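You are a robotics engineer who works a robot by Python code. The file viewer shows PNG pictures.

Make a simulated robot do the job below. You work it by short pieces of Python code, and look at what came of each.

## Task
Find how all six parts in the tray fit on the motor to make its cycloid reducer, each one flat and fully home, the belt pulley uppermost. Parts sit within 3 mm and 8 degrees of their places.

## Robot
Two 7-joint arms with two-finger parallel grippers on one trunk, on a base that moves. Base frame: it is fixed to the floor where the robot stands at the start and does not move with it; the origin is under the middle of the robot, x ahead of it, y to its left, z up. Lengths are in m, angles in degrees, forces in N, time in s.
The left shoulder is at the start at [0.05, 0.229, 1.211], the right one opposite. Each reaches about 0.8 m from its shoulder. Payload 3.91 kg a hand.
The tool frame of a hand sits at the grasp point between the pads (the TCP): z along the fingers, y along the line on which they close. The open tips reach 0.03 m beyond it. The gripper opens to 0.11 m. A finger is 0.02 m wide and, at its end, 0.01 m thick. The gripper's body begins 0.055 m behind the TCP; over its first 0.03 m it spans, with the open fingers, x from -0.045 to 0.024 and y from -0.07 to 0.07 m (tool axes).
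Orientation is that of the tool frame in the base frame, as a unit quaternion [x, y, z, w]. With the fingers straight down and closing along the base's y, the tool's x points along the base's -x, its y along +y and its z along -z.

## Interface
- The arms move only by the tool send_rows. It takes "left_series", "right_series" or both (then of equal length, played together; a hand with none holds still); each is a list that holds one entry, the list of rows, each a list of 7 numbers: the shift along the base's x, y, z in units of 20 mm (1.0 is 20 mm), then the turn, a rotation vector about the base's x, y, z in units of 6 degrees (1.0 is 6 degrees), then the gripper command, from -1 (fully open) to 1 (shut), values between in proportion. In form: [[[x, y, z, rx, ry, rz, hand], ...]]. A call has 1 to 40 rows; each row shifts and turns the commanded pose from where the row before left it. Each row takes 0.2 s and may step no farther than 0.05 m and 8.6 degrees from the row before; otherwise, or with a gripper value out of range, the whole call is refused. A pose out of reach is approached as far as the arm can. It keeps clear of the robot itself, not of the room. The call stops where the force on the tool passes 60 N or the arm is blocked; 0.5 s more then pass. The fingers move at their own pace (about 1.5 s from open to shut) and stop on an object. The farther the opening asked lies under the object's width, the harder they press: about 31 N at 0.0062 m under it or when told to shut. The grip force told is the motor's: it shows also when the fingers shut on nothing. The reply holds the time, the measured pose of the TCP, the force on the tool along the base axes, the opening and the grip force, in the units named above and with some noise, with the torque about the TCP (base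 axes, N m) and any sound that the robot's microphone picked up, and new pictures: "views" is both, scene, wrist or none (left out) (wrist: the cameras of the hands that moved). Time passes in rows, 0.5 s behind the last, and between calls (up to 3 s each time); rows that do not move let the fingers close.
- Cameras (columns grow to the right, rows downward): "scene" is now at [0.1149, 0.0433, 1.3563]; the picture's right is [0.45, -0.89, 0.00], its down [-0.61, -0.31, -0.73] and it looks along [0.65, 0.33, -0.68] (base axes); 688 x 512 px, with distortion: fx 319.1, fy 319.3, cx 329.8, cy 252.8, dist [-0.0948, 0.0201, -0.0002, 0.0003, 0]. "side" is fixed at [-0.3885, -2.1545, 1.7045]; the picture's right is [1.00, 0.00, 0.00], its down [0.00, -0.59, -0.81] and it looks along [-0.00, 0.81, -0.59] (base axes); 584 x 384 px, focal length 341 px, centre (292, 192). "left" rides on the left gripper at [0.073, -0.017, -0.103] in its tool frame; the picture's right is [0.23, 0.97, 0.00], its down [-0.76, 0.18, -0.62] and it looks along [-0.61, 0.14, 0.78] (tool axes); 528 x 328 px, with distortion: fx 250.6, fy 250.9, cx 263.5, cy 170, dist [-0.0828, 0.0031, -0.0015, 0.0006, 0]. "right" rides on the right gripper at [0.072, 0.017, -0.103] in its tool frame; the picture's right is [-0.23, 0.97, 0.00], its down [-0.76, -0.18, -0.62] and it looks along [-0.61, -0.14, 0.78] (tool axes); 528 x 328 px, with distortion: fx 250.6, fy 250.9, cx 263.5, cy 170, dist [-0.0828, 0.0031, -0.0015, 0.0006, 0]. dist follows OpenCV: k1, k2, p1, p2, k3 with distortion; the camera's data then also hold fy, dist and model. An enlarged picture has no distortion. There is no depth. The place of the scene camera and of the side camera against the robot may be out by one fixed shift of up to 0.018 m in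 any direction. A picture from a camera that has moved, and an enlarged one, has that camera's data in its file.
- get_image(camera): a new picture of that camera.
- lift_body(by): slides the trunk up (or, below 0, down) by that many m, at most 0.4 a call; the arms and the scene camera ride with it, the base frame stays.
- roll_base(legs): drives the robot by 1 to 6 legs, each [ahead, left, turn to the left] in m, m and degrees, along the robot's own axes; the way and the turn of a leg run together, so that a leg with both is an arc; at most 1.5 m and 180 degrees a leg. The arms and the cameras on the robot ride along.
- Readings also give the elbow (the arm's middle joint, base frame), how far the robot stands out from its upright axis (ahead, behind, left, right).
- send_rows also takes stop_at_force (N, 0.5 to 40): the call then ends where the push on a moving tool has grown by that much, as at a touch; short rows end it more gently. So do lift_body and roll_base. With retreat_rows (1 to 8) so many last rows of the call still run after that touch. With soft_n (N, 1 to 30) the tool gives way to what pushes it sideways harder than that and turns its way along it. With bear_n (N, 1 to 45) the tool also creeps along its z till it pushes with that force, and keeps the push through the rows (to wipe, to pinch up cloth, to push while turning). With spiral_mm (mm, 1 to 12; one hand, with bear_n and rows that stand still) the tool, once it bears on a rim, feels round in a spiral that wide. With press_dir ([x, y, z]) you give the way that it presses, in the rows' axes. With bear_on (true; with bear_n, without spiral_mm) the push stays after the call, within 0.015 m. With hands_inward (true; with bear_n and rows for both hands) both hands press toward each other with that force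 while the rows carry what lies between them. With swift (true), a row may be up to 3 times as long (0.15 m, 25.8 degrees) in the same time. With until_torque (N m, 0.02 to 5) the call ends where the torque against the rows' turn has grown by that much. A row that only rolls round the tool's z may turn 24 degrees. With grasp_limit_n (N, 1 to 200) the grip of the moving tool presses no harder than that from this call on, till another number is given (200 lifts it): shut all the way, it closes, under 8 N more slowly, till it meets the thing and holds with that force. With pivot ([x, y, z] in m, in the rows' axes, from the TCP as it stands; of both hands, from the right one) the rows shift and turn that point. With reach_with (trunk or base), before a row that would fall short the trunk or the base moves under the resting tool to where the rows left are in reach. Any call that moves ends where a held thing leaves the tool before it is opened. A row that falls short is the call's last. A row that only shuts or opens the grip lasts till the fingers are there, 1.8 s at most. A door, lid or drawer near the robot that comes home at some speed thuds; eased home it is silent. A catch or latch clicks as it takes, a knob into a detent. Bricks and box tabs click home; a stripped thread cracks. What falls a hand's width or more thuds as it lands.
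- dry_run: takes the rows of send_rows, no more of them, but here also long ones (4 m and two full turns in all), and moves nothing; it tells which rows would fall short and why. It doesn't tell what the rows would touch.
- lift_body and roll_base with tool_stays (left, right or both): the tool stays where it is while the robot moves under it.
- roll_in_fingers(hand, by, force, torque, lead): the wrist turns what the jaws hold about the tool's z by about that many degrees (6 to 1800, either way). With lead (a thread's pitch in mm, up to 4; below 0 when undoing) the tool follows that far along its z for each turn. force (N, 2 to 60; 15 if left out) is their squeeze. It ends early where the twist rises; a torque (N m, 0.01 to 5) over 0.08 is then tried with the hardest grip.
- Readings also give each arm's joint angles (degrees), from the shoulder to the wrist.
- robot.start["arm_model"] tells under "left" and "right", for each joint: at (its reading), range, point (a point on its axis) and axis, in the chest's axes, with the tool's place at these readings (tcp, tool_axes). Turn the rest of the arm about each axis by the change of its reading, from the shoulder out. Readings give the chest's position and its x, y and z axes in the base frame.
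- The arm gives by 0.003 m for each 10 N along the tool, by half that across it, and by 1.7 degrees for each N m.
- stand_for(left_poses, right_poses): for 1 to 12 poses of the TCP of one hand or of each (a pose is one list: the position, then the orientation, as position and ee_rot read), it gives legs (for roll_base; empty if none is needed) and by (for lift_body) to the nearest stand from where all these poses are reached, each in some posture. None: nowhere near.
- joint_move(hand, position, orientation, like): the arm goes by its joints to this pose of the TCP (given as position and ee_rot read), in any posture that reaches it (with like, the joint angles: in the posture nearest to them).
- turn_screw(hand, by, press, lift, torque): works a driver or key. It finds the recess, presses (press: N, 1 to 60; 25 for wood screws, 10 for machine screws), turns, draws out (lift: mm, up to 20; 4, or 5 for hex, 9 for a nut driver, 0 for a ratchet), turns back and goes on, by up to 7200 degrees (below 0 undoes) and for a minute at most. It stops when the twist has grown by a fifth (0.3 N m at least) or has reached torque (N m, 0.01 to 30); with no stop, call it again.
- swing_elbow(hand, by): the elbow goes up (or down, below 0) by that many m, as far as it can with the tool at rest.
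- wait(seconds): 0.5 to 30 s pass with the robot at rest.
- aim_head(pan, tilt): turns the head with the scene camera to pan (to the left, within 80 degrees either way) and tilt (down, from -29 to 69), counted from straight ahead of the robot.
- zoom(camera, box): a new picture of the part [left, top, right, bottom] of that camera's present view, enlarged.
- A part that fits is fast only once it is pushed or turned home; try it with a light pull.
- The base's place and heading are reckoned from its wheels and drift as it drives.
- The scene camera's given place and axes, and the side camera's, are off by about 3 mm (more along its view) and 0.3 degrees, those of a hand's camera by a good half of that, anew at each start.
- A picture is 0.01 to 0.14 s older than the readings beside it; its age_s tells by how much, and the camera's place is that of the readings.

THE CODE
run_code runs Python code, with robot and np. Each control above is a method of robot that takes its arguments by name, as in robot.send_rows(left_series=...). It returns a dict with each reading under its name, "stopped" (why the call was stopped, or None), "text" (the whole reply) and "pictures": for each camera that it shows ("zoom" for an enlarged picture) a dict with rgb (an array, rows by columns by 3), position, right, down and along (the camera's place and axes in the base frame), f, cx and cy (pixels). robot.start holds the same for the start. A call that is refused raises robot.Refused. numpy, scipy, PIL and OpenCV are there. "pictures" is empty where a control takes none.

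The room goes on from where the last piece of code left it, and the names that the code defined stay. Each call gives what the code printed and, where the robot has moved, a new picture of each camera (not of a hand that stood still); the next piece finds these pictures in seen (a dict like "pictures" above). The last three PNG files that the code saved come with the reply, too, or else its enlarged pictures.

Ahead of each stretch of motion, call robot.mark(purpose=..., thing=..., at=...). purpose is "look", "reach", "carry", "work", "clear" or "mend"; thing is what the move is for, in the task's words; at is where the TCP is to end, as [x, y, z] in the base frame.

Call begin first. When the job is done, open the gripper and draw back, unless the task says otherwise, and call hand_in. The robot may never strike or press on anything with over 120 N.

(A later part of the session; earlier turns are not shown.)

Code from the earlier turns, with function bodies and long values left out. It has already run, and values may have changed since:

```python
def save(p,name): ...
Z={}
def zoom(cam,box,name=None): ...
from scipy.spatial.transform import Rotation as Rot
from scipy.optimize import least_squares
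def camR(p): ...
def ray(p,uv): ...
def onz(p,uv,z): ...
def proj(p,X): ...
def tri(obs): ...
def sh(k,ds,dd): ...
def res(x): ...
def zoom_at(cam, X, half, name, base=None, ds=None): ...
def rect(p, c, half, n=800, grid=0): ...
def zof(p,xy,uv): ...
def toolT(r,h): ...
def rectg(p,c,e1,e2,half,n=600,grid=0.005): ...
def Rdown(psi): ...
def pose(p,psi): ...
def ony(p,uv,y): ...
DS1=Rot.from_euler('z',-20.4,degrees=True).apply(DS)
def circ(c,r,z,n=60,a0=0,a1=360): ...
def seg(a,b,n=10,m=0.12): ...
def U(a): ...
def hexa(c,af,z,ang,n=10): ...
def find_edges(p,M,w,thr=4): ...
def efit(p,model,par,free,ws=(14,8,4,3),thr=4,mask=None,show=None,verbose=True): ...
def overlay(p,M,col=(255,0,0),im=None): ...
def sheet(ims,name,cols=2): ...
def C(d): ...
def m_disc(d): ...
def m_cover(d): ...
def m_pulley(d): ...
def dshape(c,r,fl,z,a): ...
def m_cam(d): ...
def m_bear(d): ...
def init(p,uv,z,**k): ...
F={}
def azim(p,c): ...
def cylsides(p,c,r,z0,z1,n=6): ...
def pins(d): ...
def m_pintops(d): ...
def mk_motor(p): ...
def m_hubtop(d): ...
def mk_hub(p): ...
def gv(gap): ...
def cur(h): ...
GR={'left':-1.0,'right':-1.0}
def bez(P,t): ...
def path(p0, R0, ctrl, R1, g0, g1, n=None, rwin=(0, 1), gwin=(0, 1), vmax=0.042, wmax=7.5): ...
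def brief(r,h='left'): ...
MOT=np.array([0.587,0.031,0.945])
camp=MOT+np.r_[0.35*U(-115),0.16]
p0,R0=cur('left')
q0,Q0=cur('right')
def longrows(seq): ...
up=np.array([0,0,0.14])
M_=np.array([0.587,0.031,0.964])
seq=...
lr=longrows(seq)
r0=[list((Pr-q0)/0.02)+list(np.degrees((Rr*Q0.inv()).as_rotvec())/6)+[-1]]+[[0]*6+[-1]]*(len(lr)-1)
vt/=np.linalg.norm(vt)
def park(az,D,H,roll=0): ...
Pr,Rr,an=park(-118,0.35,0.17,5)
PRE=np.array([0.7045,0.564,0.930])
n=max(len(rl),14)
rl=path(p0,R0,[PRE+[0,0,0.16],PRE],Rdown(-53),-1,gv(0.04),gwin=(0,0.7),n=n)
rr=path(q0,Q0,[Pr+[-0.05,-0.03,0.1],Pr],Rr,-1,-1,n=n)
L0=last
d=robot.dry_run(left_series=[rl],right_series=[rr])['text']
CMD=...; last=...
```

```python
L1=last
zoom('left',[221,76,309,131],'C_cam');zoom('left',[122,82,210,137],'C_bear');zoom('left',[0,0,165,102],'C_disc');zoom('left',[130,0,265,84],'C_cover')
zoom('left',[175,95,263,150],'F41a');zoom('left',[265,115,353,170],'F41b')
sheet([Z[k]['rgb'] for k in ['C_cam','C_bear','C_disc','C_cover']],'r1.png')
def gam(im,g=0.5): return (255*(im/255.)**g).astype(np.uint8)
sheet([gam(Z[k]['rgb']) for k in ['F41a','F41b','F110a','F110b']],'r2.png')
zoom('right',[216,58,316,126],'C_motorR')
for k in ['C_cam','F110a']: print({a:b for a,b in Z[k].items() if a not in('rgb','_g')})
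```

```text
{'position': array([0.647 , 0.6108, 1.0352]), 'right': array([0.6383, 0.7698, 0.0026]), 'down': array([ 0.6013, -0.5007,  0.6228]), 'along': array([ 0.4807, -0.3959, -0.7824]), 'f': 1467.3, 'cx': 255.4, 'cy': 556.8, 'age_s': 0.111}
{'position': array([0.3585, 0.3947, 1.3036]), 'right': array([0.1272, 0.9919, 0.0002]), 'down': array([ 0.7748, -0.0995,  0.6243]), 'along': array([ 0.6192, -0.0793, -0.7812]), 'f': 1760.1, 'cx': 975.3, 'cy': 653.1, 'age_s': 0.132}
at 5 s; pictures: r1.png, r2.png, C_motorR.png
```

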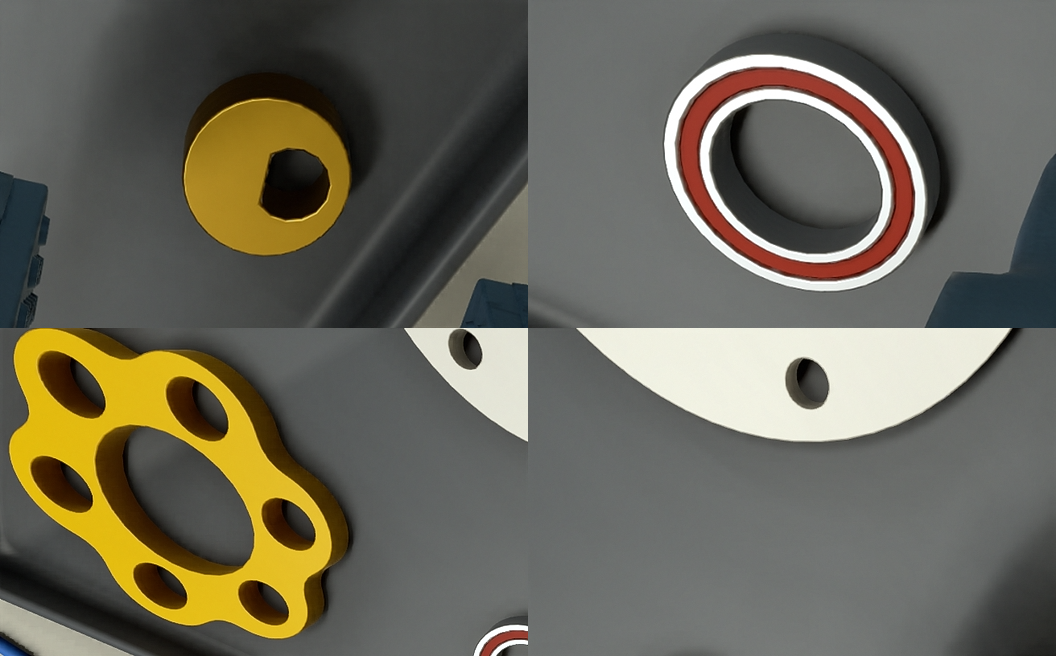

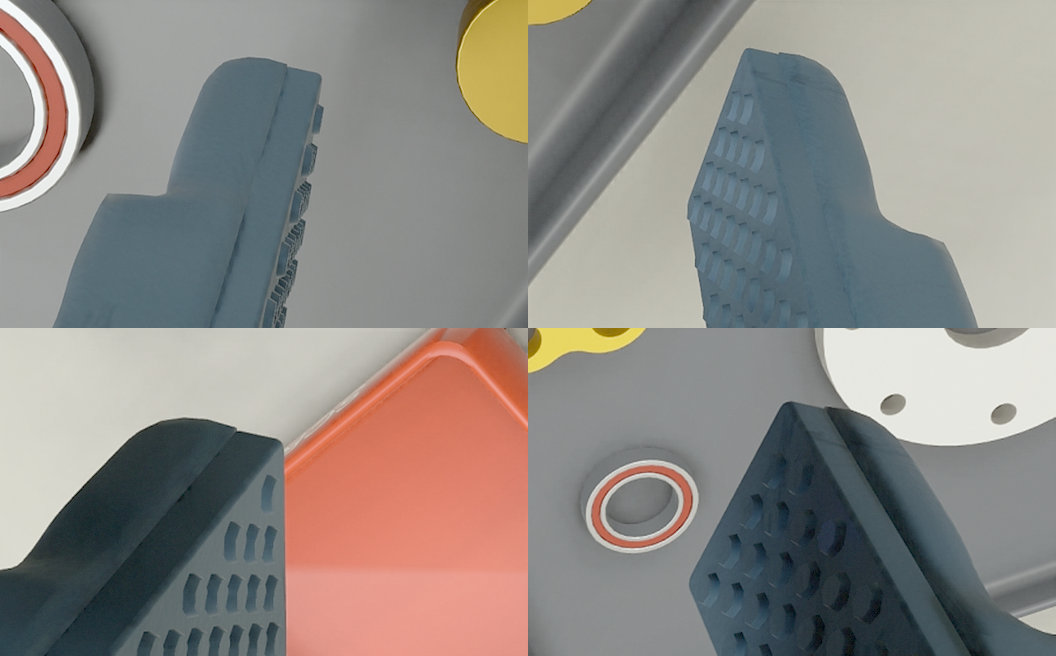

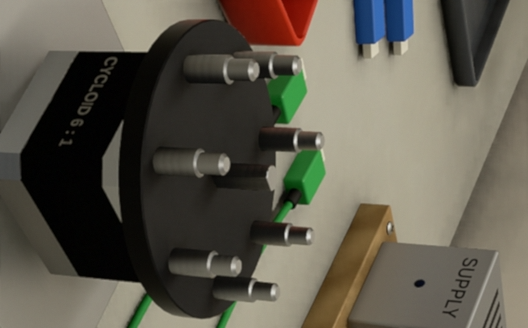

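```python
AM=robot.start['arm_model']['left']
def fk(r):
    q=np.array(r['left_joint angles']); R=np.eye(3); t=np.zeros(3)
    for a0,pt,ax,a in zip(AM['at'],AM['point'],AM['axis'],q):
        Ri=Rot.from_rotvec(np.array(ax)/np.linalg.norm(ax)*np.radians(a-a0)).as_matrix(); ti=np.array(pt)-Ri@pt
        t=R@ti+t; R=R@Ri
    Cx=np.array(r['chest axes']).T
    return np.array(r['chest position'])+Cx@(R@AM['tcp']+t),Rot.from_matrix(Cx@R@np.array(AM['tool_axes']).T)
Rs=[]
for r,p in [(robot.start,robot.start['pictures']['left']),(L0,Z['F110a']),(L1,Z['C_cam'])]:
    tp,tR=toolT(r,'left'); fp,fR=fk(r)
    print(tp,fp,'cam in tool',tR.T@(p['position']-tp),fR.inv().apply(p['position']-fp),Rot.from_matrix(tR.T@camR(p)).as_euler('xyz',degrees=True),(fR.inv()*Rot.from_matrix(camR(p))).as_euler('xyz',degrees=True))
    Rs.append(Rot.from_matrix(tR.T@camR(p)).as_quat())
RC0=Rot.from_quat(Rs).mean()
def withpose(p,pos,Rm):
    q=dict(p); q['position']=np.array(pos); q['right'],q['down'],q['along']=Rm[:,0],Rm[:,1],Rm[:,2]; return q
fo=[('F110a',(283,110),1,-55.05),('F110b',(259,72),1,55.05),('F110b',(159,257),-1,55.05),('F41a',(322,73),1,-20.7),('F41b',(217,47),1,20.7),('F41b',(160,207),-1,20.7)]
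def rf(x):
    Rm=(Rot.from_rotvec(np.radians(x[3:6]))*RC0).as_matrix(); out=[]
    for k,uv,sx,y in fo:
        dg=x[8] if abs(y)<30 else 0
        out+=list(proj(withpose(Z[k],x[:3]/1000,Rm),np.array([sx*x[6],y+np.sign(y)*(x[7]+dg),30])/1000)[0]-uv)
    return np.r_[out,(x[:3]-[73,-17,-103])/2,x[3:6]/0.2,(x[6]-9.7)/0.5,(x[7]-0.6)/0.4,x[8]/0.2]
so=least_squares(rf,[73,-17,-103,0,0,0,9.7,0.6,0]); print(so.x,so.fun)
```

```text
[0.2333 0.3451 1.2014] [0.2333 0.3453 1.2006] cam in tool [ 0.0729 -0.0158 -0.1005] [ 0.073  -0.0159 -0.1013] [-38.5372   0.0159  76.8883] [-38.6027  -0.0573  76.8361]
[0.4326 0.3848 1.1989] [0.4313 0.3839 1.2001] cam in tool [ 0.0727 -0.0166 -0.1048] [ 0.072  -0.0154 -0.1035] [-38.5155   0.0165  76.8017] [-38.6236   0.0025  76.8649]
[0.7038 0.564  0.9321] [0.7044 0.5632 0.9334] cam in tool [ 0.0719 -0.0169 -0.1029] [ 0.0727 -0.0168 -0.1018] [-38.6554   0.0646  76.8413] [-38.5474   0.0691  76.9077]
[  72.3109  -16.1622 -101.7358   -0.0422   -0.027    -0.0587    9.7919    0.8853    0.0535] [ 0.1537  0.2229 -0.5837  0.1538  0.7777  0.1508 -0.1418 -0.1058  0.7537 -0.4512 -1.0294 -0.0851 -0.3446  0.4189  0.6321 -0.2111 -0.1349 -0.2934  0.1838
  0.7132  0.2674]
at 5 s; pictures: none, as the robot has not moved
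```

```python
TC=so.x[:3]/1000; RC=Rot.from_rotvec(np.radians(so.x[3:6]))*RC0
def lc(p,tp,tR): return withpose(p,np.array(tp)+tR.apply(TC),(tR*RC).as_matrix())
# layout from the high view
tp0=np.array([0.4318,0.3843,1.2005]); tR0=Rot.from_quat([L0['left_ee_rot'],fk(L0)[1].as_quat()]).mean()
LAY={}
LAY['cover']=efit(lc(Z['BL_cover'],tp0,tR0),m_cover,dict(F['BL_cover'],R=36),['x','y','z','a','rb','rh','ro'],ws=(8,4,3))
zt=LAY['cover']['z']
LAY['disc']=efit(lc(Z['BL_disc'],tp0,tR0),m_disc,dict(F['BL_disc'],R=25),['x','y','z','a','rb','rh'],ws=(8,4,3))
p=lc(Z['BL_bearing'],tp0,tR0)
LAY['bear']=efit(p,m_bear,init(p,(241,198),zt-1,r1=11.8,r2=14.3),['x','y','r1','r2'],ws=(5,3,2))
S=[]
tp1=np.array([0.7045,0.564,0.932]); tR1=Rot.from_quat([L1['left_ee_rot'],fk(L1)[1].as_quat()]).mean()
print((tR1*Rdown(-53).inv()).as_rotvec(degrees=True))
p=lc(Z['C_disc'],tp1,tR1); d1=efit(p,m_disc,dict(LAY['disc'],**init(p,(173,170),zt)),['x','y','z','a'],show=S)
for z in (870,872):
    p=lc(Z['C_disc'],tp1,tR1); d1=efit(p,m_disc,dict(d1,**init(p,(173,170),z)),['x','y','a'])
    p=lc(Z['C_bear'],tp1,tR1); b1=efit(p,m_bear,init(p,(268,173),z-1,r1=11.8,r2=14.3),['x','y','r1','r2'],ws=(8,4,3),show=S if z==872 else None)
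    p=lc(Z['C_cam'],tp1,tR1); c1=efit(p,m_cam,dict(F['B_cam'],**init(p,(267,176),z)),['x','y','a','e','rh','fl','ro'],ws=(8,4,3),show=S if z==872 else None)
    print(np.linalg.norm(C(d1)-C(b1)),np.linalg.norm(C(LAY['disc'])-C(LAY['bear'])))
sheet(S,'r1.png')
```

```text
{'x': 609.53, 'y': 595.07, 'z': 871.62, 'a': 12.96, 'R': 36.0, 'rb': 13.51, 'rh': 3.33, 'ro': 43.88} n 286 med 0.05
{'x': 582.01, 'y': 479.76, 'z': 871.52, 'a': 40.09, 'R': 25.0, 'rb': 16.27, 'rh': 5.91} n 204 med 0.09
{'x': 663.86, 'y': 506.7, 'z': 870.62, 'r1': 11.61, 'r2': 14.25} n 120 med 0.12
[0.1174 0.0113 0.2103]
{'x': 580.92, 'y': 481.62, 'z': 871.16, 'a': 40.4, 'R': 25.0, 'rb': 16.27, 'rh': 5.91} n 204 med 0.11
{'x': 580.41, 'y': 480.71, 'z': 870.0, 'a': 40.41, 'R': 25.0, 'rb': 16.27, 'rh': 5.91} n 204 med 0.46
{'x': 662.93, 'y': 508.33, 'z': 869.0, 'r1': 11.62, 'r2': 14.47} n 120 med 0.21
{'x': 705.46, 'y': 566.29, 'z': 870.0, 'a': 217.8, 'e': 3.02, 'rh': 4.52, 'fl': 3.28, 'ro': 9.83} n 112 med 0.15
87.01335939398723 86.1717000804345
{'x': 581.28, 'y': 482.27, 'z': 872.0, 'a': 40.42, 'R': 25.0, 'rb': 16.27, 'rh': 5.91} n 204 med 0.38
{'x': 662.75, 'y': 509.58, 'z': 871.0, 'r1': 11.48, 'r2': 14.29} n 120 med 0.21
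{'x': 704.75, 'y': 566.84, 'z': 872.0, 'a': 217.81, 'e': 2.98, 'rh': 4.46, 'fl': 3.24, 'ro': 9.71} n 112 med 0.15
85.92094398704447 86.1717000804345
at 5 s; pictures: r1.png
```

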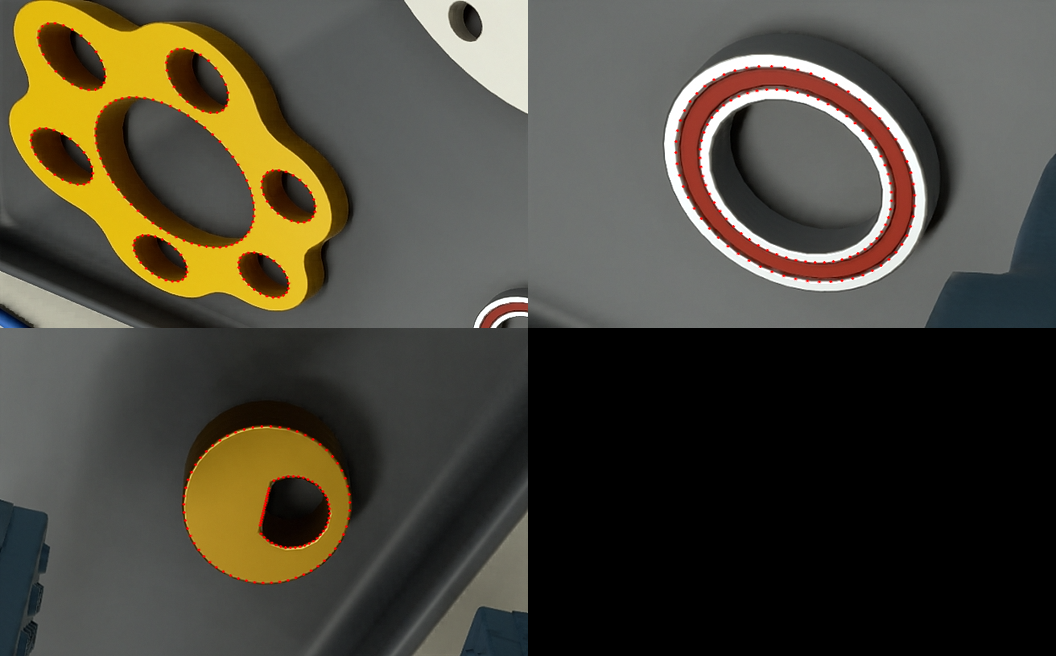

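```python
p=lc(Z['C_cam'],tp1,tR1)
print([ (onz(p,uv,0.8637)[:2]*1000-C(c1))@U(13) for uv in [(320,290),(510,40)]])
def move(d,dyaw=0,gap=None,via=None,n=None,vmax=0.042,rwin=(0,1),gwin=(0,1),drot=None,hold=0,**kw):
    # relative move of the left hand; d and via in mm
    global last
    g1=GR['left'] if gap is None else gv(gap/1000)
    ctrl=[np.array(v)/1000 for v in (via or [])]+[np.array(d)/1000]
    dR=Rot.from_euler('z',dyaw,degrees=True) if drot is None else drot
    rows=path(np.zeros(3),Rot.identity(),ctrl,dR,GR['left'],g1,n=n,rwin=rwin,gwin=gwin,vmax=vmax)+[[0]*6+[g1]]*hold
    last=robot.send_rows(left_series=[rows],**kw); GR['left']=g1
    CMD[0]=CMD[0]+np.array(d)/1000; CMD[1]=dR*CMD[1]
    brief(last); print('  fk',fk(last)[0],'cmd',CMD[0],'rows',len(rows)); HIST.append(last)
    return last
HIST=[]
move([0.2,2.9,-37.2],0.6,gap=29,via=[[0.2,2.9,-12]],vmax=0.012,gwin=(0,0.6))
def est(r=None):
    r=r or last; fp,fR=fk(r)
    return (np.array(r['left_position'])+fp)/2,Rot.from_quat([r['left_ee_rot'],fR.as_quat()]).mean()
def lzoom(X,half,name,pose_=None):
    # left-camera zoom centred on world point X (mm), with calibrated camera pose
    tp,tR=pose_ or est()
    b=lc(robot.start['pictures']['left'],tp,tR)
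    p=zoom_at('left',np.array(X)/1000,half,name,base=b); Z[name]=lc(p,tp,tR); return Z[name]
def XYZ(d): return np.array([d['x'],d['y'],d['z']])
def intool(d,pose_=None):
    tp,tR=pose_ or est(); return tR.inv().apply(XYZ(d)-tp*1000)
S=[]
p=lzoom(XYZ(c1),44,'D_cam'); c2=efit(p,m_cam,c1,['x','y','z','a'],ws=(20,10,4,3),show=S); print(intool(c2))
p=lzoom(XYZ(b1),50,'D_bear'); b2=efit(p,m_bear,b1,['x','y','z'],ws=(12,8,4,3),show=S); print(intool(b2))
sheet(S,'r1.png')
```

```text
[np.float64(17.179128915779277), np.float64(14.32409047408631)]
t 6.8 stop None pos [0.7041, 0.5651, 0.9062] yaw -52.36 tilt [0.97 0.42] F [-7.4, -0.9, 23.3] T [0.25, -0.26, 0.06] gap 0.0298 grip 0.1
   left joints allow a turn about the tool's z of : [110.0, -240.0]
  fk [0.7048 0.5643 0.9051] cmd [0.7047 0.5669 0.8928] rows 6
{'x': 704.86, 'y': 565.29, 'z': 871.93, 'a': 217.82, 'e': 2.98, 'rh': 4.46, 'fl': 3.24, 'ro': 9.71} n 112 med 0.21
[ 0.3733  0.1407 33.721 ]
{'x': 662.68, 'y': 508.25, 'z': 871.27, 'r1': 11.48, 'r2': 14.29} n 120 med 0.25
[-19.0041 -68.108   33.2987]
at 7 s; pictures: scene, left, side, r1.png
```

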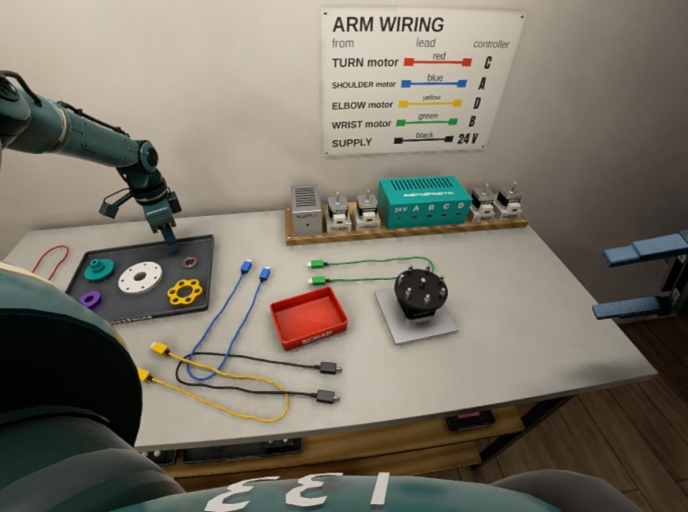

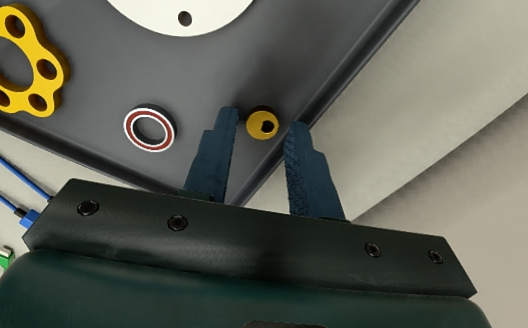

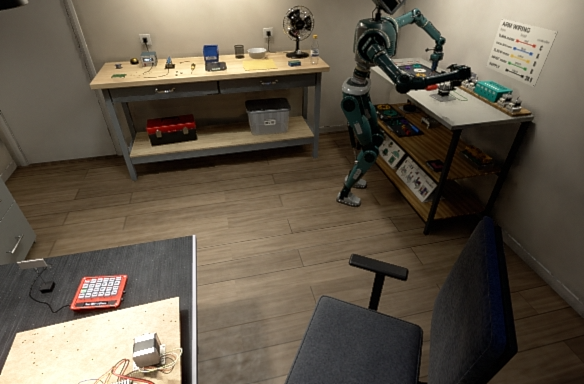

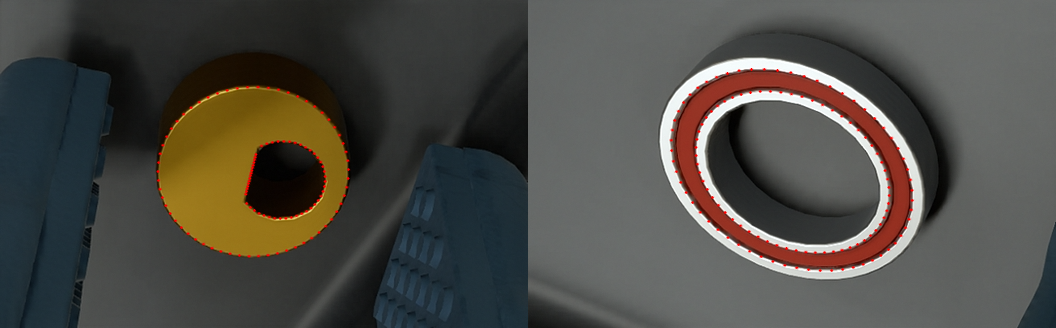

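```python
robot.mark(purpose='mend',thing='eccentric cam: jaws off the tray rim',at=[0.7047,0.566,0.912])
move([0,-0.7,19],63.4,via=[[0,0,22],[0,-0.7,24]],n=12,rwin=(0.35,1),vmax=0.02) if False else None
rows=[]
dz=[7,8,3,1]+[0]*8; dy=[0,0,3,6.4,8,8,8,8,8,7,5,2]
for a,b in zip(dz,dy): rows.append([0,-0.7/12/20,a/20,0,0,b/6,GR['left']])
last=robot.send_rows(left_series=[rows]); brief(last); HIST.append(last)
CMD[0]=CMD[0]+np.array([0,-0.7,19])/1000; CMD[1]=Rot.from_euler('z',sum(dy),degrees=True)*CMD[1]; print(CMD[0],fk(last)[0])
S=[]
p=lzoom(XYZ(c2),60,'D_cam'); c3=efit(p,m_cam,c2,['x','y','z','a'],ws=(20,10,4,3),show=S); print(intool(c3))
zoom_at('scene',XYZ(c2)/1000,30,'t',ds=DS1); S.append(Z['t']['rgb'])
sheet(S,'r1.png')
```

```text
t 9.4 stop None pos [0.7038, 0.5651, 0.9136] yaw 11.25 tilt [-0.23 -0.02] F [0.4, 0.2, -0.8] T [-0.02, -0.01, 0.0] gap 0.0306 grip 0.1
   left joints allow a turn about the tool's z of : [180.0, -170.0]
[0.7047 0.5662 0.9118] [0.7037 0.5633 0.914 ]
{'x': 704.02, 'y': 564.65, 'z': 872.74, 'a': 218.57, 'e': 2.98, 'rh': 4.46, 'fl': 3.24, 'ro': 9.71} n 112 med 0.27
[-0.4264  0.3522 41.0674]
at 9 s; pictures: scene, left, side, r1.png
```

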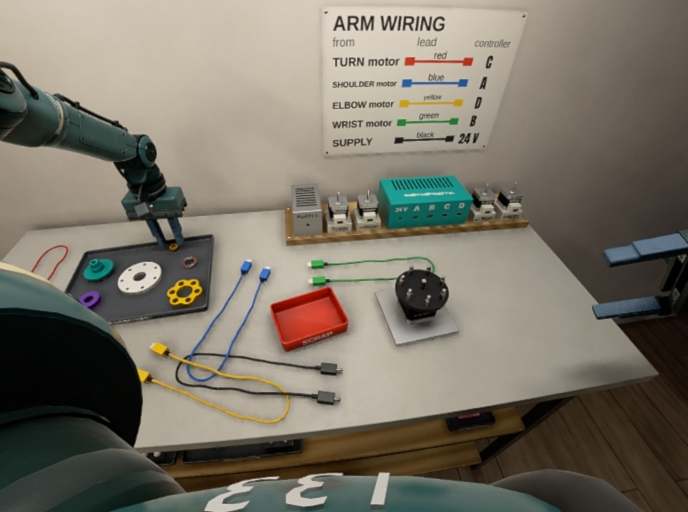

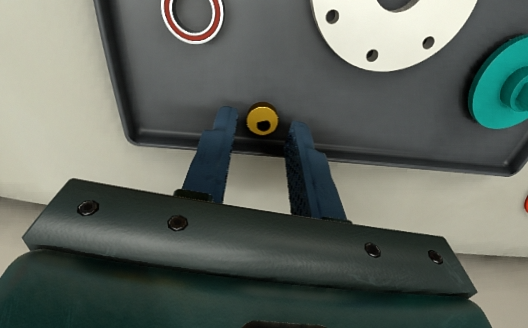

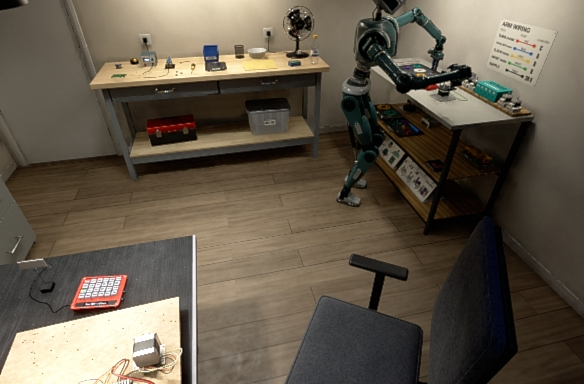

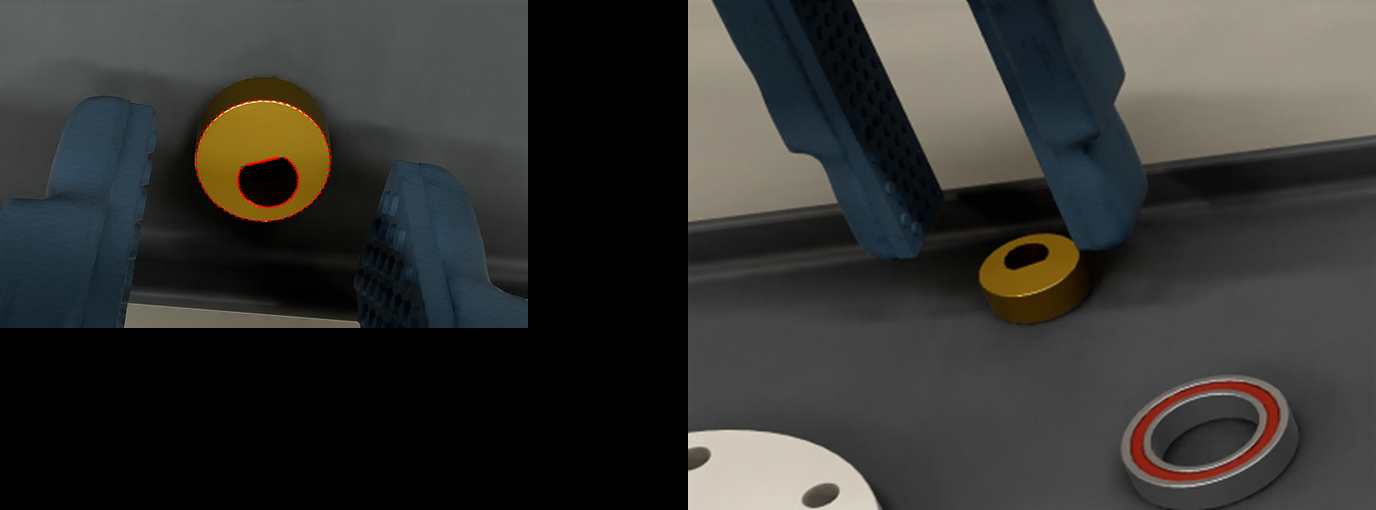

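```python
robot.mark(purpose='reach',thing='eccentric cam',at=[0.7042,0.565,0.8955])
r=move([0.3,0.4,-18.2],vmax=0.008,stop_at_force=6)
def grip(gap=0,**kw):
    global last
    GR['left']=gv(gap/1000); last=robot.send_rows(left_series=[[[0]*6+[GR['left']]]],**kw); brief(last); HIST.append(last)
if r['stopped'] is None:
    grip(0)
S=[]
p=lzoom(XYZ(c3),44,'E_cam'); c4=efit(p,m_cam,c3,['x','y','z','a'],ws=(20,10,4,3),show=S); print(intool(c4))
p=lzoom(XYZ(b2),60,'E_bear'); b3=efit(p,m_bear,b2,['x','y','z'],ws=(12,8,4,3),show=S); print(intool(b3))
zoom_at('scene',XYZ(c2)/1000,20,'t',ds=DS1); S.append(Z['t']['rgb'])
sheet(S,'r1.png')
```

```text
t 10.8 stop None pos [0.7046, 0.5643, 0.8954] yaw 11.02 tilt [-0.11 -0.01] F [0.7, 0.6, -0.1] T [0.0, 0.02, -0.01] gap 0.0306 grip 0.1
   left joints allow a turn about the tool's z of : [170.0, -170.0]
  fk [0.7037 0.5633 0.8954] cmd [0.705  0.5666 0.8936] rows 4
t 11.3 stop None pos [0.7047, 0.5644, 0.8954] yaw 11.02 tilt [-0.11 -0.01] F [0.5, 1.1, -0.1] T [0.0, 0.02, 0.01] gap 0.0188 grip 31.1
   left_mean force : [-0.14, -0.15, 0.15]
   right_mean force : [-0.04, 0.16, 0.12]
   left joints allow a turn about the tool's z of : [170.0, -170.0]
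{'x': 704.67, 'y': 563.83, 'z': 871.95, 'a': 217.44, 'e': 2.98, 'rh': 4.46, 'fl': 3.24, 'ro': 9.71} n 108 med 0.35
[-0.4522 -0.1038 23.4387]
{'x': 661.84, 'y': 508.21, 'z': 872.57, 'r1': 11.48, 'r2': 14.29} n 42 med 0.7
[ 52.1998 -46.5306  22.8899]
at 11 s; pictures: scene, left, side, r1.png
```

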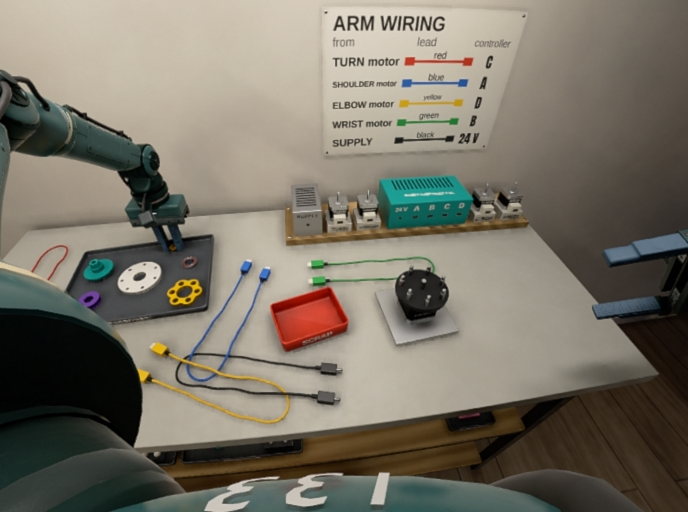

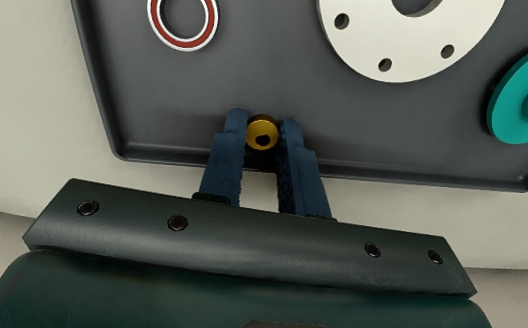

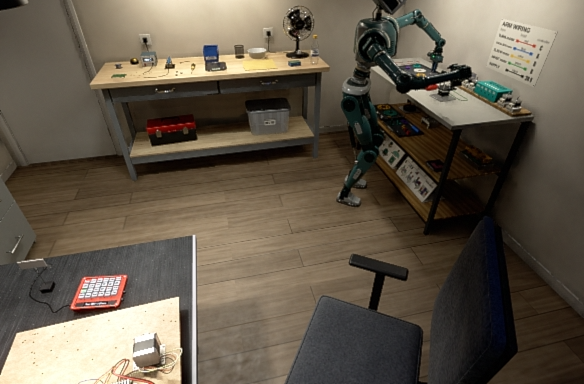

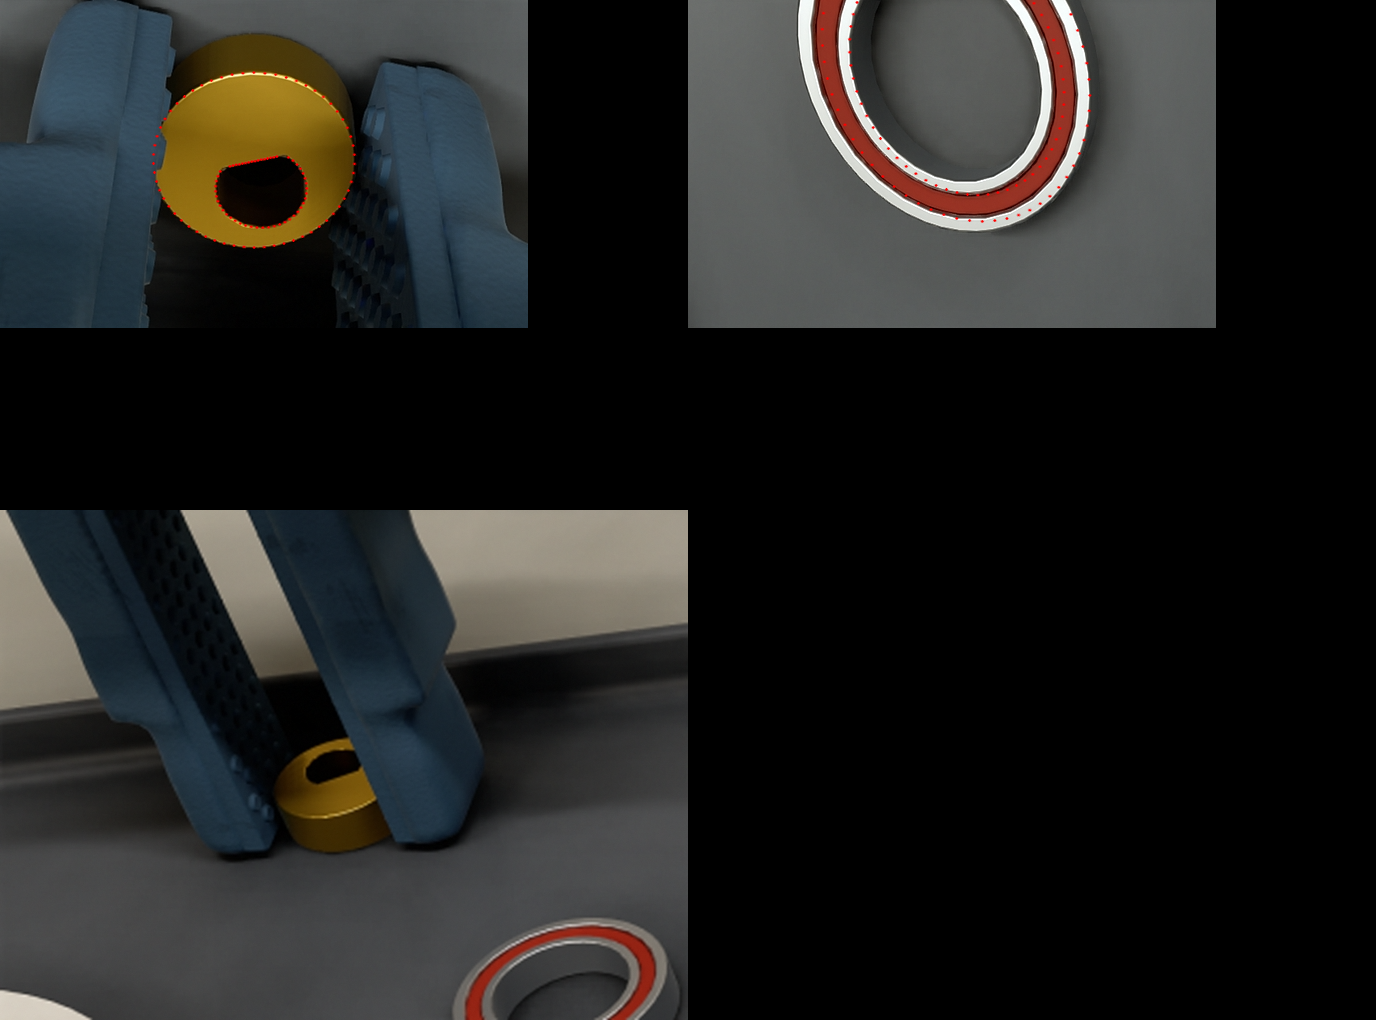

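```python
def rpath(pts,rad=45):
    # polyline with rounded corners (mm)
    pts=[np.array(p,float) for p in pts]; out=[pts[0]]
    for i in range(1,len(pts)-1):
        a,b,c=pts[i-1:i+2]; la=np.linalg.norm(a-b); lb=np.linalg.norm(c-b)
        ra=min(rad*3 if la>250 else rad*2,la*(0.7 if i==1 else 0.45)); rb=min(rad*3 if lb>250 else rad*2,lb*(0.7 if i==len(pts)-2 else 0.45))
        out+=[bez([b+(a-b)/la*ra,b,b+(c-b)/lb*rb],t) for t in np.linspace(0,1,30)]
    out.append(pts[-1]); return np.array(out)
def travel_rows(pts,dyaw,g0,g1,rwin=(0.06,0.92),gwin=(0.1,0.8),vmax=46,ramp=3.5):
    P=rpath(pts); L=np.r_[0,np.cumsum(np.linalg.norm(np.diff(P,axis=0),axis=1))]
    for n in range(4,41):
        k=(np.arange(n)+0.5)/n; v=np.minimum(1,np.minimum(k,1-k)/min(0.5,ramp/n)); u=np.r_[0,np.cumsum(v)]/v.sum()
        Pp=np.stack([np.interp(u*L[-1],L,P[:,i]) for i in range(3)],1)
        a=np.clip((u-rwin[0])/(rwin[1]-rwin[0]),0,1); b=np.clip((u-gwin[0])/(gwin[1]-gwin[0]),0,1)
        if np.linalg.norm(np.diff(Pp,axis=0),axis=1).max()<=vmax and np.abs(np.diff(a)*dyaw).max()<=8.3: break
    return np.hstack([np.diff(Pp,axis=0)/20,np.zeros((n,2)),np.diff(a)[:,None]*dyaw/6,(g0+(g1-g0)*b[1:])[:,None]]).tolist()
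def travel(target,dyaw,z0,z1,gap=None,dry=False,**kw):
    global last
    tp=est()[0]*1000; target=np.array(target,float); g1=GR['left'] if gap is None else gv(gap/1000)
    rows=travel_rows([tp,[tp[0],tp[1],z0],[target[0],target[1],z1],target],dyaw,GR['left'],g1,**kw)
    d=robot.dry_run(left_series=[rows])['text']; print(d,len(rows))
    if dry or 'every row is in reach' not in d: return None
    last=robot.send_rows(left_series=[rows]); GR['left']=g1
    CMD[0]=CMD[0]+(target-tp)/1000; CMD[1]=Rot.from_euler('z',dyaw,degrees=True)*CMD[1]
    brief(last); print('  fk',fk(last)[0],'cmd',CMD[0],last['left_joint angles'],last['chest position']); HIST.append(last); return last
robot.mark(purpose='carry',thing='eccentric cam onto the motor shaft',at=[0.587,0.0285,0.965])
travel([587,28.5,993],70.8,1010,1045)
```

```text
left hand would fall short: row 14, 15, 16, 17 (row 14: joint 1, 2 at its end (1 is at the shoulder); short by 0.022 m and 3.0 degrees; another posture of the arm reaches the last pose; with reach_with the robot looks for a place from which the rows are in reach) 18
at 11 s; pictures: scene, side
```

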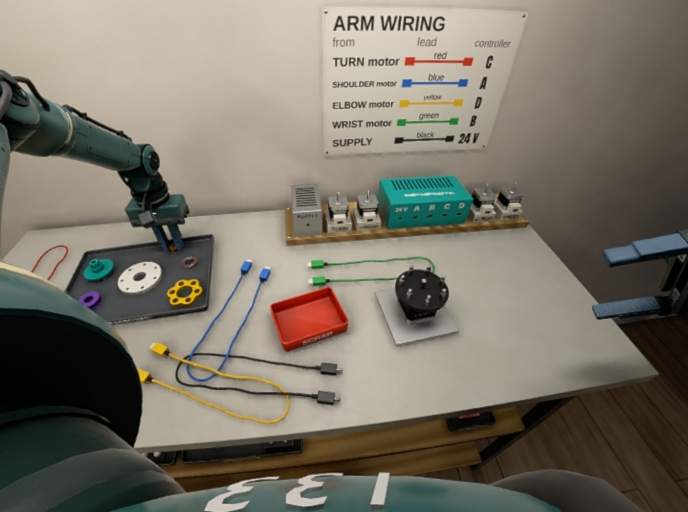

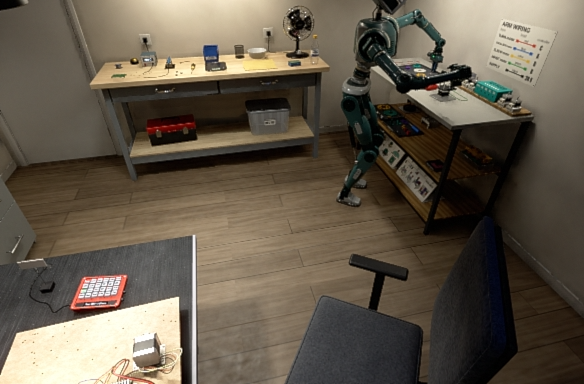

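```python
print(last['text'])
RG=np.array(AM['range'])
def fkq(q,r=None,chest=None):
    r=r or last; R=np.eye(3); t=np.zeros(3); pts=[]
    cp,Cx=chest if chest else (np.array(r['chest position']),np.array(r['chest axes']).T)
    for a0,pt,ax,a in zip(AM['at'],AM['point'],AM['axis'],q):
        pts.append(cp+Cx@(R@pt+t))
        Ri=Rot.from_rotvec(np.array(ax)/np.linalg.norm(ax)*np.radians(a-a0)).as_matrix(); ti=np.array(pt)-Ri@pt
        t=R@ti+t; R=R@Ri
    return cp+Cx@(R@AM['tcp']+t),Rot.from_matrix(Cx@R@np.array(AM['tool_axes']).T),np.array(pts)
def ik(X,psi,q0,chest=None,w=1e-3):
    def f(q):
        p,R,_=fkq(q,chest=chest); return np.r_[(p-X)*1000,(R*Rdown(psi).inv()).as_rotvec(degrees=True)*3,(q-q0)*w]
    s_=least_squares(f,np.clip(q0,RG[:,0]+.1,RG[:,1]-.1),bounds=(RG[:,0],RG[:,1])); return s_.x,np.linalg.norm(s_.fun[:6])
qn=np.array(last['left_joint angles'])
for z in (0.964,0.993,1.03,1.05):
    q,e=ik(np.array([0.587,0.0285,z]),82,qn); print('same',z,q.round(0),round(e,1),fkq(q)[2][3])
rng=np.random.default_rng(0)
for X,psi in [([0.587,0.0285,0.993],82),([0.7046,0.5643,0.95],11),([0.613,0.699,0.91],11)]:
    print(X); sols=[]
    for i in range(40):
        q,e=ik(np.array(X),psi,rng.uniform(RG[:,0],RG[:,1]))
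        if e<0.5: sols.append(q)
    for q in sorted(sols,key=lambda q:q[1]): print('  ',q.round(0),fkq(q)[2][3])
```

```text
time: 11.3
left_position: [0.7047, 0.5644, 0.8954]
left_ee_rot: [-0.096, 0.995, 0.0, -0.001]
left_force: [0.5, 1.1, -0.1]
left_mean force: [-0.14, -0.15, 0.15]
left_torque: [0.0, 0.02, 0.01]
left_finger_gap: 0.0188
left_gripper_force: 31.1
left_joint angles: [-66.3, 123.1, 8.1, 59.5, 143.5, -51.1, 4.0]
left_elbow: [0.4662, 0.5223, 1.2611]
right_position: [0.5021, -0.1945, 1.0628]
right_ee_rot: [-0.013, 0.845, 0.533, 0.043]
right_force: [0.3, -0.1, 1.1]
right_mean force: [-0.04, 0.16, 0.12]
right_torque: [0.0, 0.0, -0.05]
right_finger_gap: 0.11
right_gripper_force: 0.1
right_joint angles: [56.1, 38.5, -41.4, 72.0, -58.4, 94.8, -172.5]
right_elbow: [0.1984, -0.3384, 1.0825]
left joints allow a turn about the tool's z of: [170.0, -170.0]
trunk travel left (down, up): [-0.431, 0.072]
robot x, y, heading: [0.0938, 0.145, -20.6]
stands out: [0.602, 0.295, 0.671, 0.483]
chest position: [0.0917, 0.1408, 1.2107]
chest axes: [[0.9367, -0.3502, 0.0], [0.3502, 0.9367, 0.0], [0.0, 0.0, 1.0]]
head pan, tilt: [26.9, 43.1]
same 0.964 [-66. 147.  52. 105. 103. -46. 165.] 77.7 [0.5078 0.396  1.3086]
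same 0.993 [-66. 147.  56. 104. 105. -52. 164.] 68.5 [0.5075 0.3953 1.3099]
same 1.03 [-66. 147.  62. 102. 106. -59. 164.] 59.4 [0.507  0.3946 1.3116]
same 1.05 [-66. 147.  65. 101. 107. -63. 164.] 55.8 [0.5067 0.3943 1.3126]
[0.587, 0.0285, 0.993]
   [ 122.    2. -147.   83.  -38.   51.  -33.] [0.4725 0.2415 1.3618]
   [  60.   12.  -50.   84.   53. -115.  155.] [0.4897 0.2884 1.067 ]
   [  60.   12.  -50.   84.   53. -115.  155.] [0.4897 0.2884 1.067 ]
   [  60.   12.  -50.   84.   53. -115.  155.] [0.4897 0.2884 1.067 ]
   [  60.   12.  -50.   84. -127.  115.  -25.] [0.4898 0.2884 1.0671]
   [ 109.   15. -123.   84.  113.  -66.  161.] [0.5139 0.2965 1.2983]
   [ 106.   17. -119.   84.  -70.   69.  -18.] [0.5179 0.3023 1.2865]
   [  72.   19.  -69.   84.   71. -102.  162.] [0.5169 0.3155 1.1265]
   [  74.   20.  -71.   84. -107.  101.  -18.] [0.5188 0.3171 1.133 ]
   [  98.   20. -106.   84.  -81.   77.  -16.] [0.5267 0.3165 1.2453]
   [  95.   21. -102.   84.   96.  -80.  164.] [0.5281 0.3194 1.2319]
   [ 84.  21. -86.  84.  84. -91. 164.] [0.5277 0.3234 1.1811]
   [ 89.  21. -93.  84. -91.  86. -15.] [0.529  0.3229 1.2025]
[0.7046, 0.5643, 0.95]
   [ 79.  14.  89.  63. 101.  88. 134.] [0.5237 0.3244 1.1529]
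   [ 83.  14.  95.  63.  95.  84. 134.] [0.5268 0.324  1.173 ]
   [ 85.  14.  98.  63.  91.  82. 134.] [0.528  0.3248 1.1836]
   [ 86.  14.  99.  63.  90.  81. 134.] [0.5282 0.3252 1.1864]
   [ 68.  15.  75.  63. 118.  98. 138.] [0.5118 0.3358 1.1075]
   [ 92.  16. 107.  63.  80.  75. 134.] [0.5293 0.3316 1.2147]
   [  62.   18.   65.   63.  -50. -104.  -38.] [0.5003 0.3518 1.0802]
   [  55.   22.   55.   63.  -35. -109.  -32.] [0.4858 0.3756 1.0565]
   [ 117.   33.  147.   63. -160.  -52.  -25.] [0.4997 0.425  1.3105]
   [117.  33. 147.  63.  20.  52. 155.] [0.4997 0.4251 1.3105]
   [  37.   40.   24.   63.   14. -114.   -7.] [0.4369 0.4744 1.0367]
   [  36.   42.   20.   63.   20. -113.   -3.] [0.4315 0.487  1.0405]
   [  33.   49.   10.   63.   35. -109.    4.] [0.42   0.5164 1.0554]
   [  33.   56.   -0.   63.   46. -105.    9.] [0.4122 0.5389 1.0742]
   [  33.   60.   -8.   63. -126.  102. -168.] [0.4084 0.5519 1.0894]
   [ 117.   70. -147.   63.  -66.   67. -165.] [0.4245 0.5674 1.2492]
   [ 117.   70. -147.   63.  -66.   67. -165.] [0.4245 0.5674 1.2492]
   [  45.   71.  -40.   63. -105.   90. -163.] [0.4042 0.5778 1.1435]
   [ 112.   72. -138.   63.  109.  -70.   16.] [0.4204 0.5725 1.238 ]
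   [  54.   74.  -54.   63.  -99.   87. -162.] [0.4051 0.5813 1.1605]
   [ 100.   75. -119.   63.  -79.   74. -162.] [0.4147 0.5788 1.2184]
   [ 100.   75. -119.   63.  101.  -74.   18.] [0.4145 0.5789 1.2181]
   [  93.   75. -109.   63.  -82.   76. -162.] [0.4124 0.5807 1.209 ]
   [ 71.  76. -79.  63.  89. -82.  18.] [0.4077 0.583  1.1839]
   [  80.   76.  -91.   63.  -87.   79. -162.] [0.4094 0.5825 1.1944]
   [-62. 111.  31.  63. 115. -67.  15.] [0.4252 0.5664 1.2513]
   [-56. 117.  15.  63. 127. -61.  11.] [0.4363 0.55   1.2751]
   [-54. 129.  -8.  63. 155. -53.  -1.] [0.4626 0.504  1.308 ]
   [-55. 131. -10.  63. 158. -52.  -3.] [0.4653 0.4987 1.3099]
   [-56. 135. -16.  63. -11.  51. 172.] [0.4743 0.4808 1.3144]
   [-56. 135. -16.  63. -11.  51. 172.] [0.4743 0.4808 1.3144]
[0.613, 0.699, 0.91]
   [ 64.  31.  89.  61. 117.  92. 120.] [0.4961 0.4219 1.0989]
   [  42.   35.   67.   61.  -29. -106.  -46.] [0.4457 0.4575 1.0355]
   [ 91.  35. 115.  61.  77.  69. 118.] [0.5136 0.4355 1.2056]
   [  95.   37.  119.   61. -110.  -65.  -61.] [0.5108 0.4432 1.2209]
   [  99.   39.  123.   61. -117.  -61.  -59.] [0.5063 0.4526 1.2357]
   [  22.   45.   48.   61.    9. -109.  -27.] [0.3848 0.5196 1.0212]
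   [ 110.   46.  133.   61. -140.  -53.  -51.] [0.4861 0.4849 1.2689]
   [  19.   47.   45.   61. -164.  108.  157.] [0.3753 0.531  1.0245]
   [121.  54. 144.  61.  13.  48. 142.] [0.4562 0.5231 1.2868]
   [124.  56. 147.  61.   4.  47. 146.] [0.4456 0.5352 1.2887]
   [124.  56. 147.  61.   4.  47. 146.] [0.4456 0.5352 1.2887]
   [-11.  72.  18.  61.  71. -87.  -2.] [0.3248 0.6154 1.12  ]
   [-16.  77.  14.  61.  80. -82.  -0.] [0.3257 0.6217 1.1437]
   [-66.  89.  43.  61. 101. -70.  -0.] [0.3397 0.6238 1.2005]
   [ 42.  91. -67.  61. 103. -69.  -1.] [0.3418 0.623  1.2054]
   [ 100.   91. -123.   61.  102.  -69.   -0.] [0.3403 0.6236 1.202 ]
   [ 16.  91. -42.  61. 104. -68.  -1.] [0.3427 0.6227 1.2075]
   [ 12.  91. -39.  61. 104. -68.  -1.] [0.3429 0.6226 1.208 ]
   [-34. 104. -15.  61. -49.  56. 172.] [0.3763 0.6014 1.2578]
   [-56. 124. -34.  61.   7.  47. 145.] [0.4486 0.5319 1.2884]
   [-62. 129. -39.  61.  22.  49. 137.] [0.4658 0.5115 1.2834]
   [ -66.  132.  -43.   61. -149.  -51.  -47.] [0.4766 0.4979 1.2772]
at 11 s; pictures: none, as the robot has not moved
```

```python
qa,e=ik(np.array([0.69,0.55,1.03]),11,qn); print(qa,e)
for qb0 in ([98,20,-106,84,99,-77,164],[85,21,-88,84,86,-90,164]):
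    qb,e=ik(np.array([0.587,0.0285,1.04]),82,np.array(qb0,float)); print(qb,e,fkq(qb)[2][3])
    for t in np.linspace(0,1,11):
        p,R,pts=fkq(qa+(qb-qa)*t); print('  ',p,R.apply([0,0,1]),pts[3])
```

```text
[-34.9206 127.2052  -8.9349  72.0741 140.5973 -61.1848   9.0636] 2.4861125639360967e-05
[ 102.0524   20.4273 -103.8793   83.6463  102.391   -81.884   163.4634] 2.5317589625577e-06 [0.5235 0.32   1.2681]
   [0.69 0.55 1.03] [-0. -0. -1.] [0.4202 0.5281 1.3511]
   [0.6478 0.6008 1.0117] [ 0.0003 -0.1013 -0.9949] [0.3785 0.5772 1.3277]
   [0.6125 0.606  0.9666] [-0.021  -0.2402 -0.9705] [0.3497 0.61   1.2834]
   [0.5942 0.5668 0.9146] [-0.065  -0.3885 -0.9191] [0.3404 0.6231 1.2282]
   [0.5925 0.4917 0.8748] [-0.1362 -0.5115 -0.8484] [0.3524 0.6158 1.1737]
   [0.5999 0.3951 0.8593] [-0.2312 -0.5776 -0.7828] [0.383  0.5893 1.1315]
   [0.607  0.2928 0.8704] [-0.3296 -0.5689 -0.7535] [0.4254 0.547  1.1106]
   [0.6074 0.1984 0.9022] [-0.3929 -0.4851 -0.7812] [0.4702 0.4937 1.116 ]
   [0.6008 0.1211 0.9451] [-0.3759 -0.3437 -0.8606] [0.5071 0.4347 1.1477]
   [0.5918 0.0648 0.9917] [-0.2454 -0.1723 -0.954 ] [0.527  0.3754 1.2013]
   [0.587  0.0285 1.04  ] [ 0. -0. -1.] [0.5235 0.32   1.2681]
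[ 89.3499  21.4113 -85.565   83.6478  88.9211 -94.1032 164.673 ] 1.9511949158726844e-06 [0.5291 0.3229 1.2089]
   [0.69 0.55 1.03] [-0. -0. -1.] [0.4202 0.5281 1.3511]
   [0.6478 0.5971 1.012 ] [-0.0204 -0.089  -0.9958] [0.3812 0.5757 1.327 ]
   [0.6117 0.6042 0.9705] [-0.0591 -0.2108 -0.9757] [0.3534 0.608  1.2842]
   [0.5906 0.5722 0.9218] [-0.115  -0.3394 -0.9336] [0.3423 0.6222 1.2304]
   [0.5853 0.508  0.8818] [-0.1891 -0.4442 -0.8757] [0.35   0.6172 1.1757]
   [0.591  0.4225 0.8617] [-0.2763 -0.498  -0.822 ] [0.3751 0.5938 1.1298]
   [0.6001 0.3277 0.8657] [-0.358  -0.4855 -0.7976] [0.4126 0.5544 1.1011]
   [0.6062 0.2348 0.8917] [-0.4022 -0.4081 -0.8195] [0.455  0.503  1.0949]
   [0.6058 0.1517 0.9335] [-0.3717 -0.2828 -0.8842] [0.4938 0.4441 1.113 ]
   [0.5988 0.0827 0.9846] [-0.2385 -0.137  -0.9614] [0.5207 0.3826 1.1529]
   [0.587  0.0285 1.04  ] [ 0. -0. -1.] [0.5291 0.3229 1.2089]
at 11 s; pictures: none, as the robot has not moved
```

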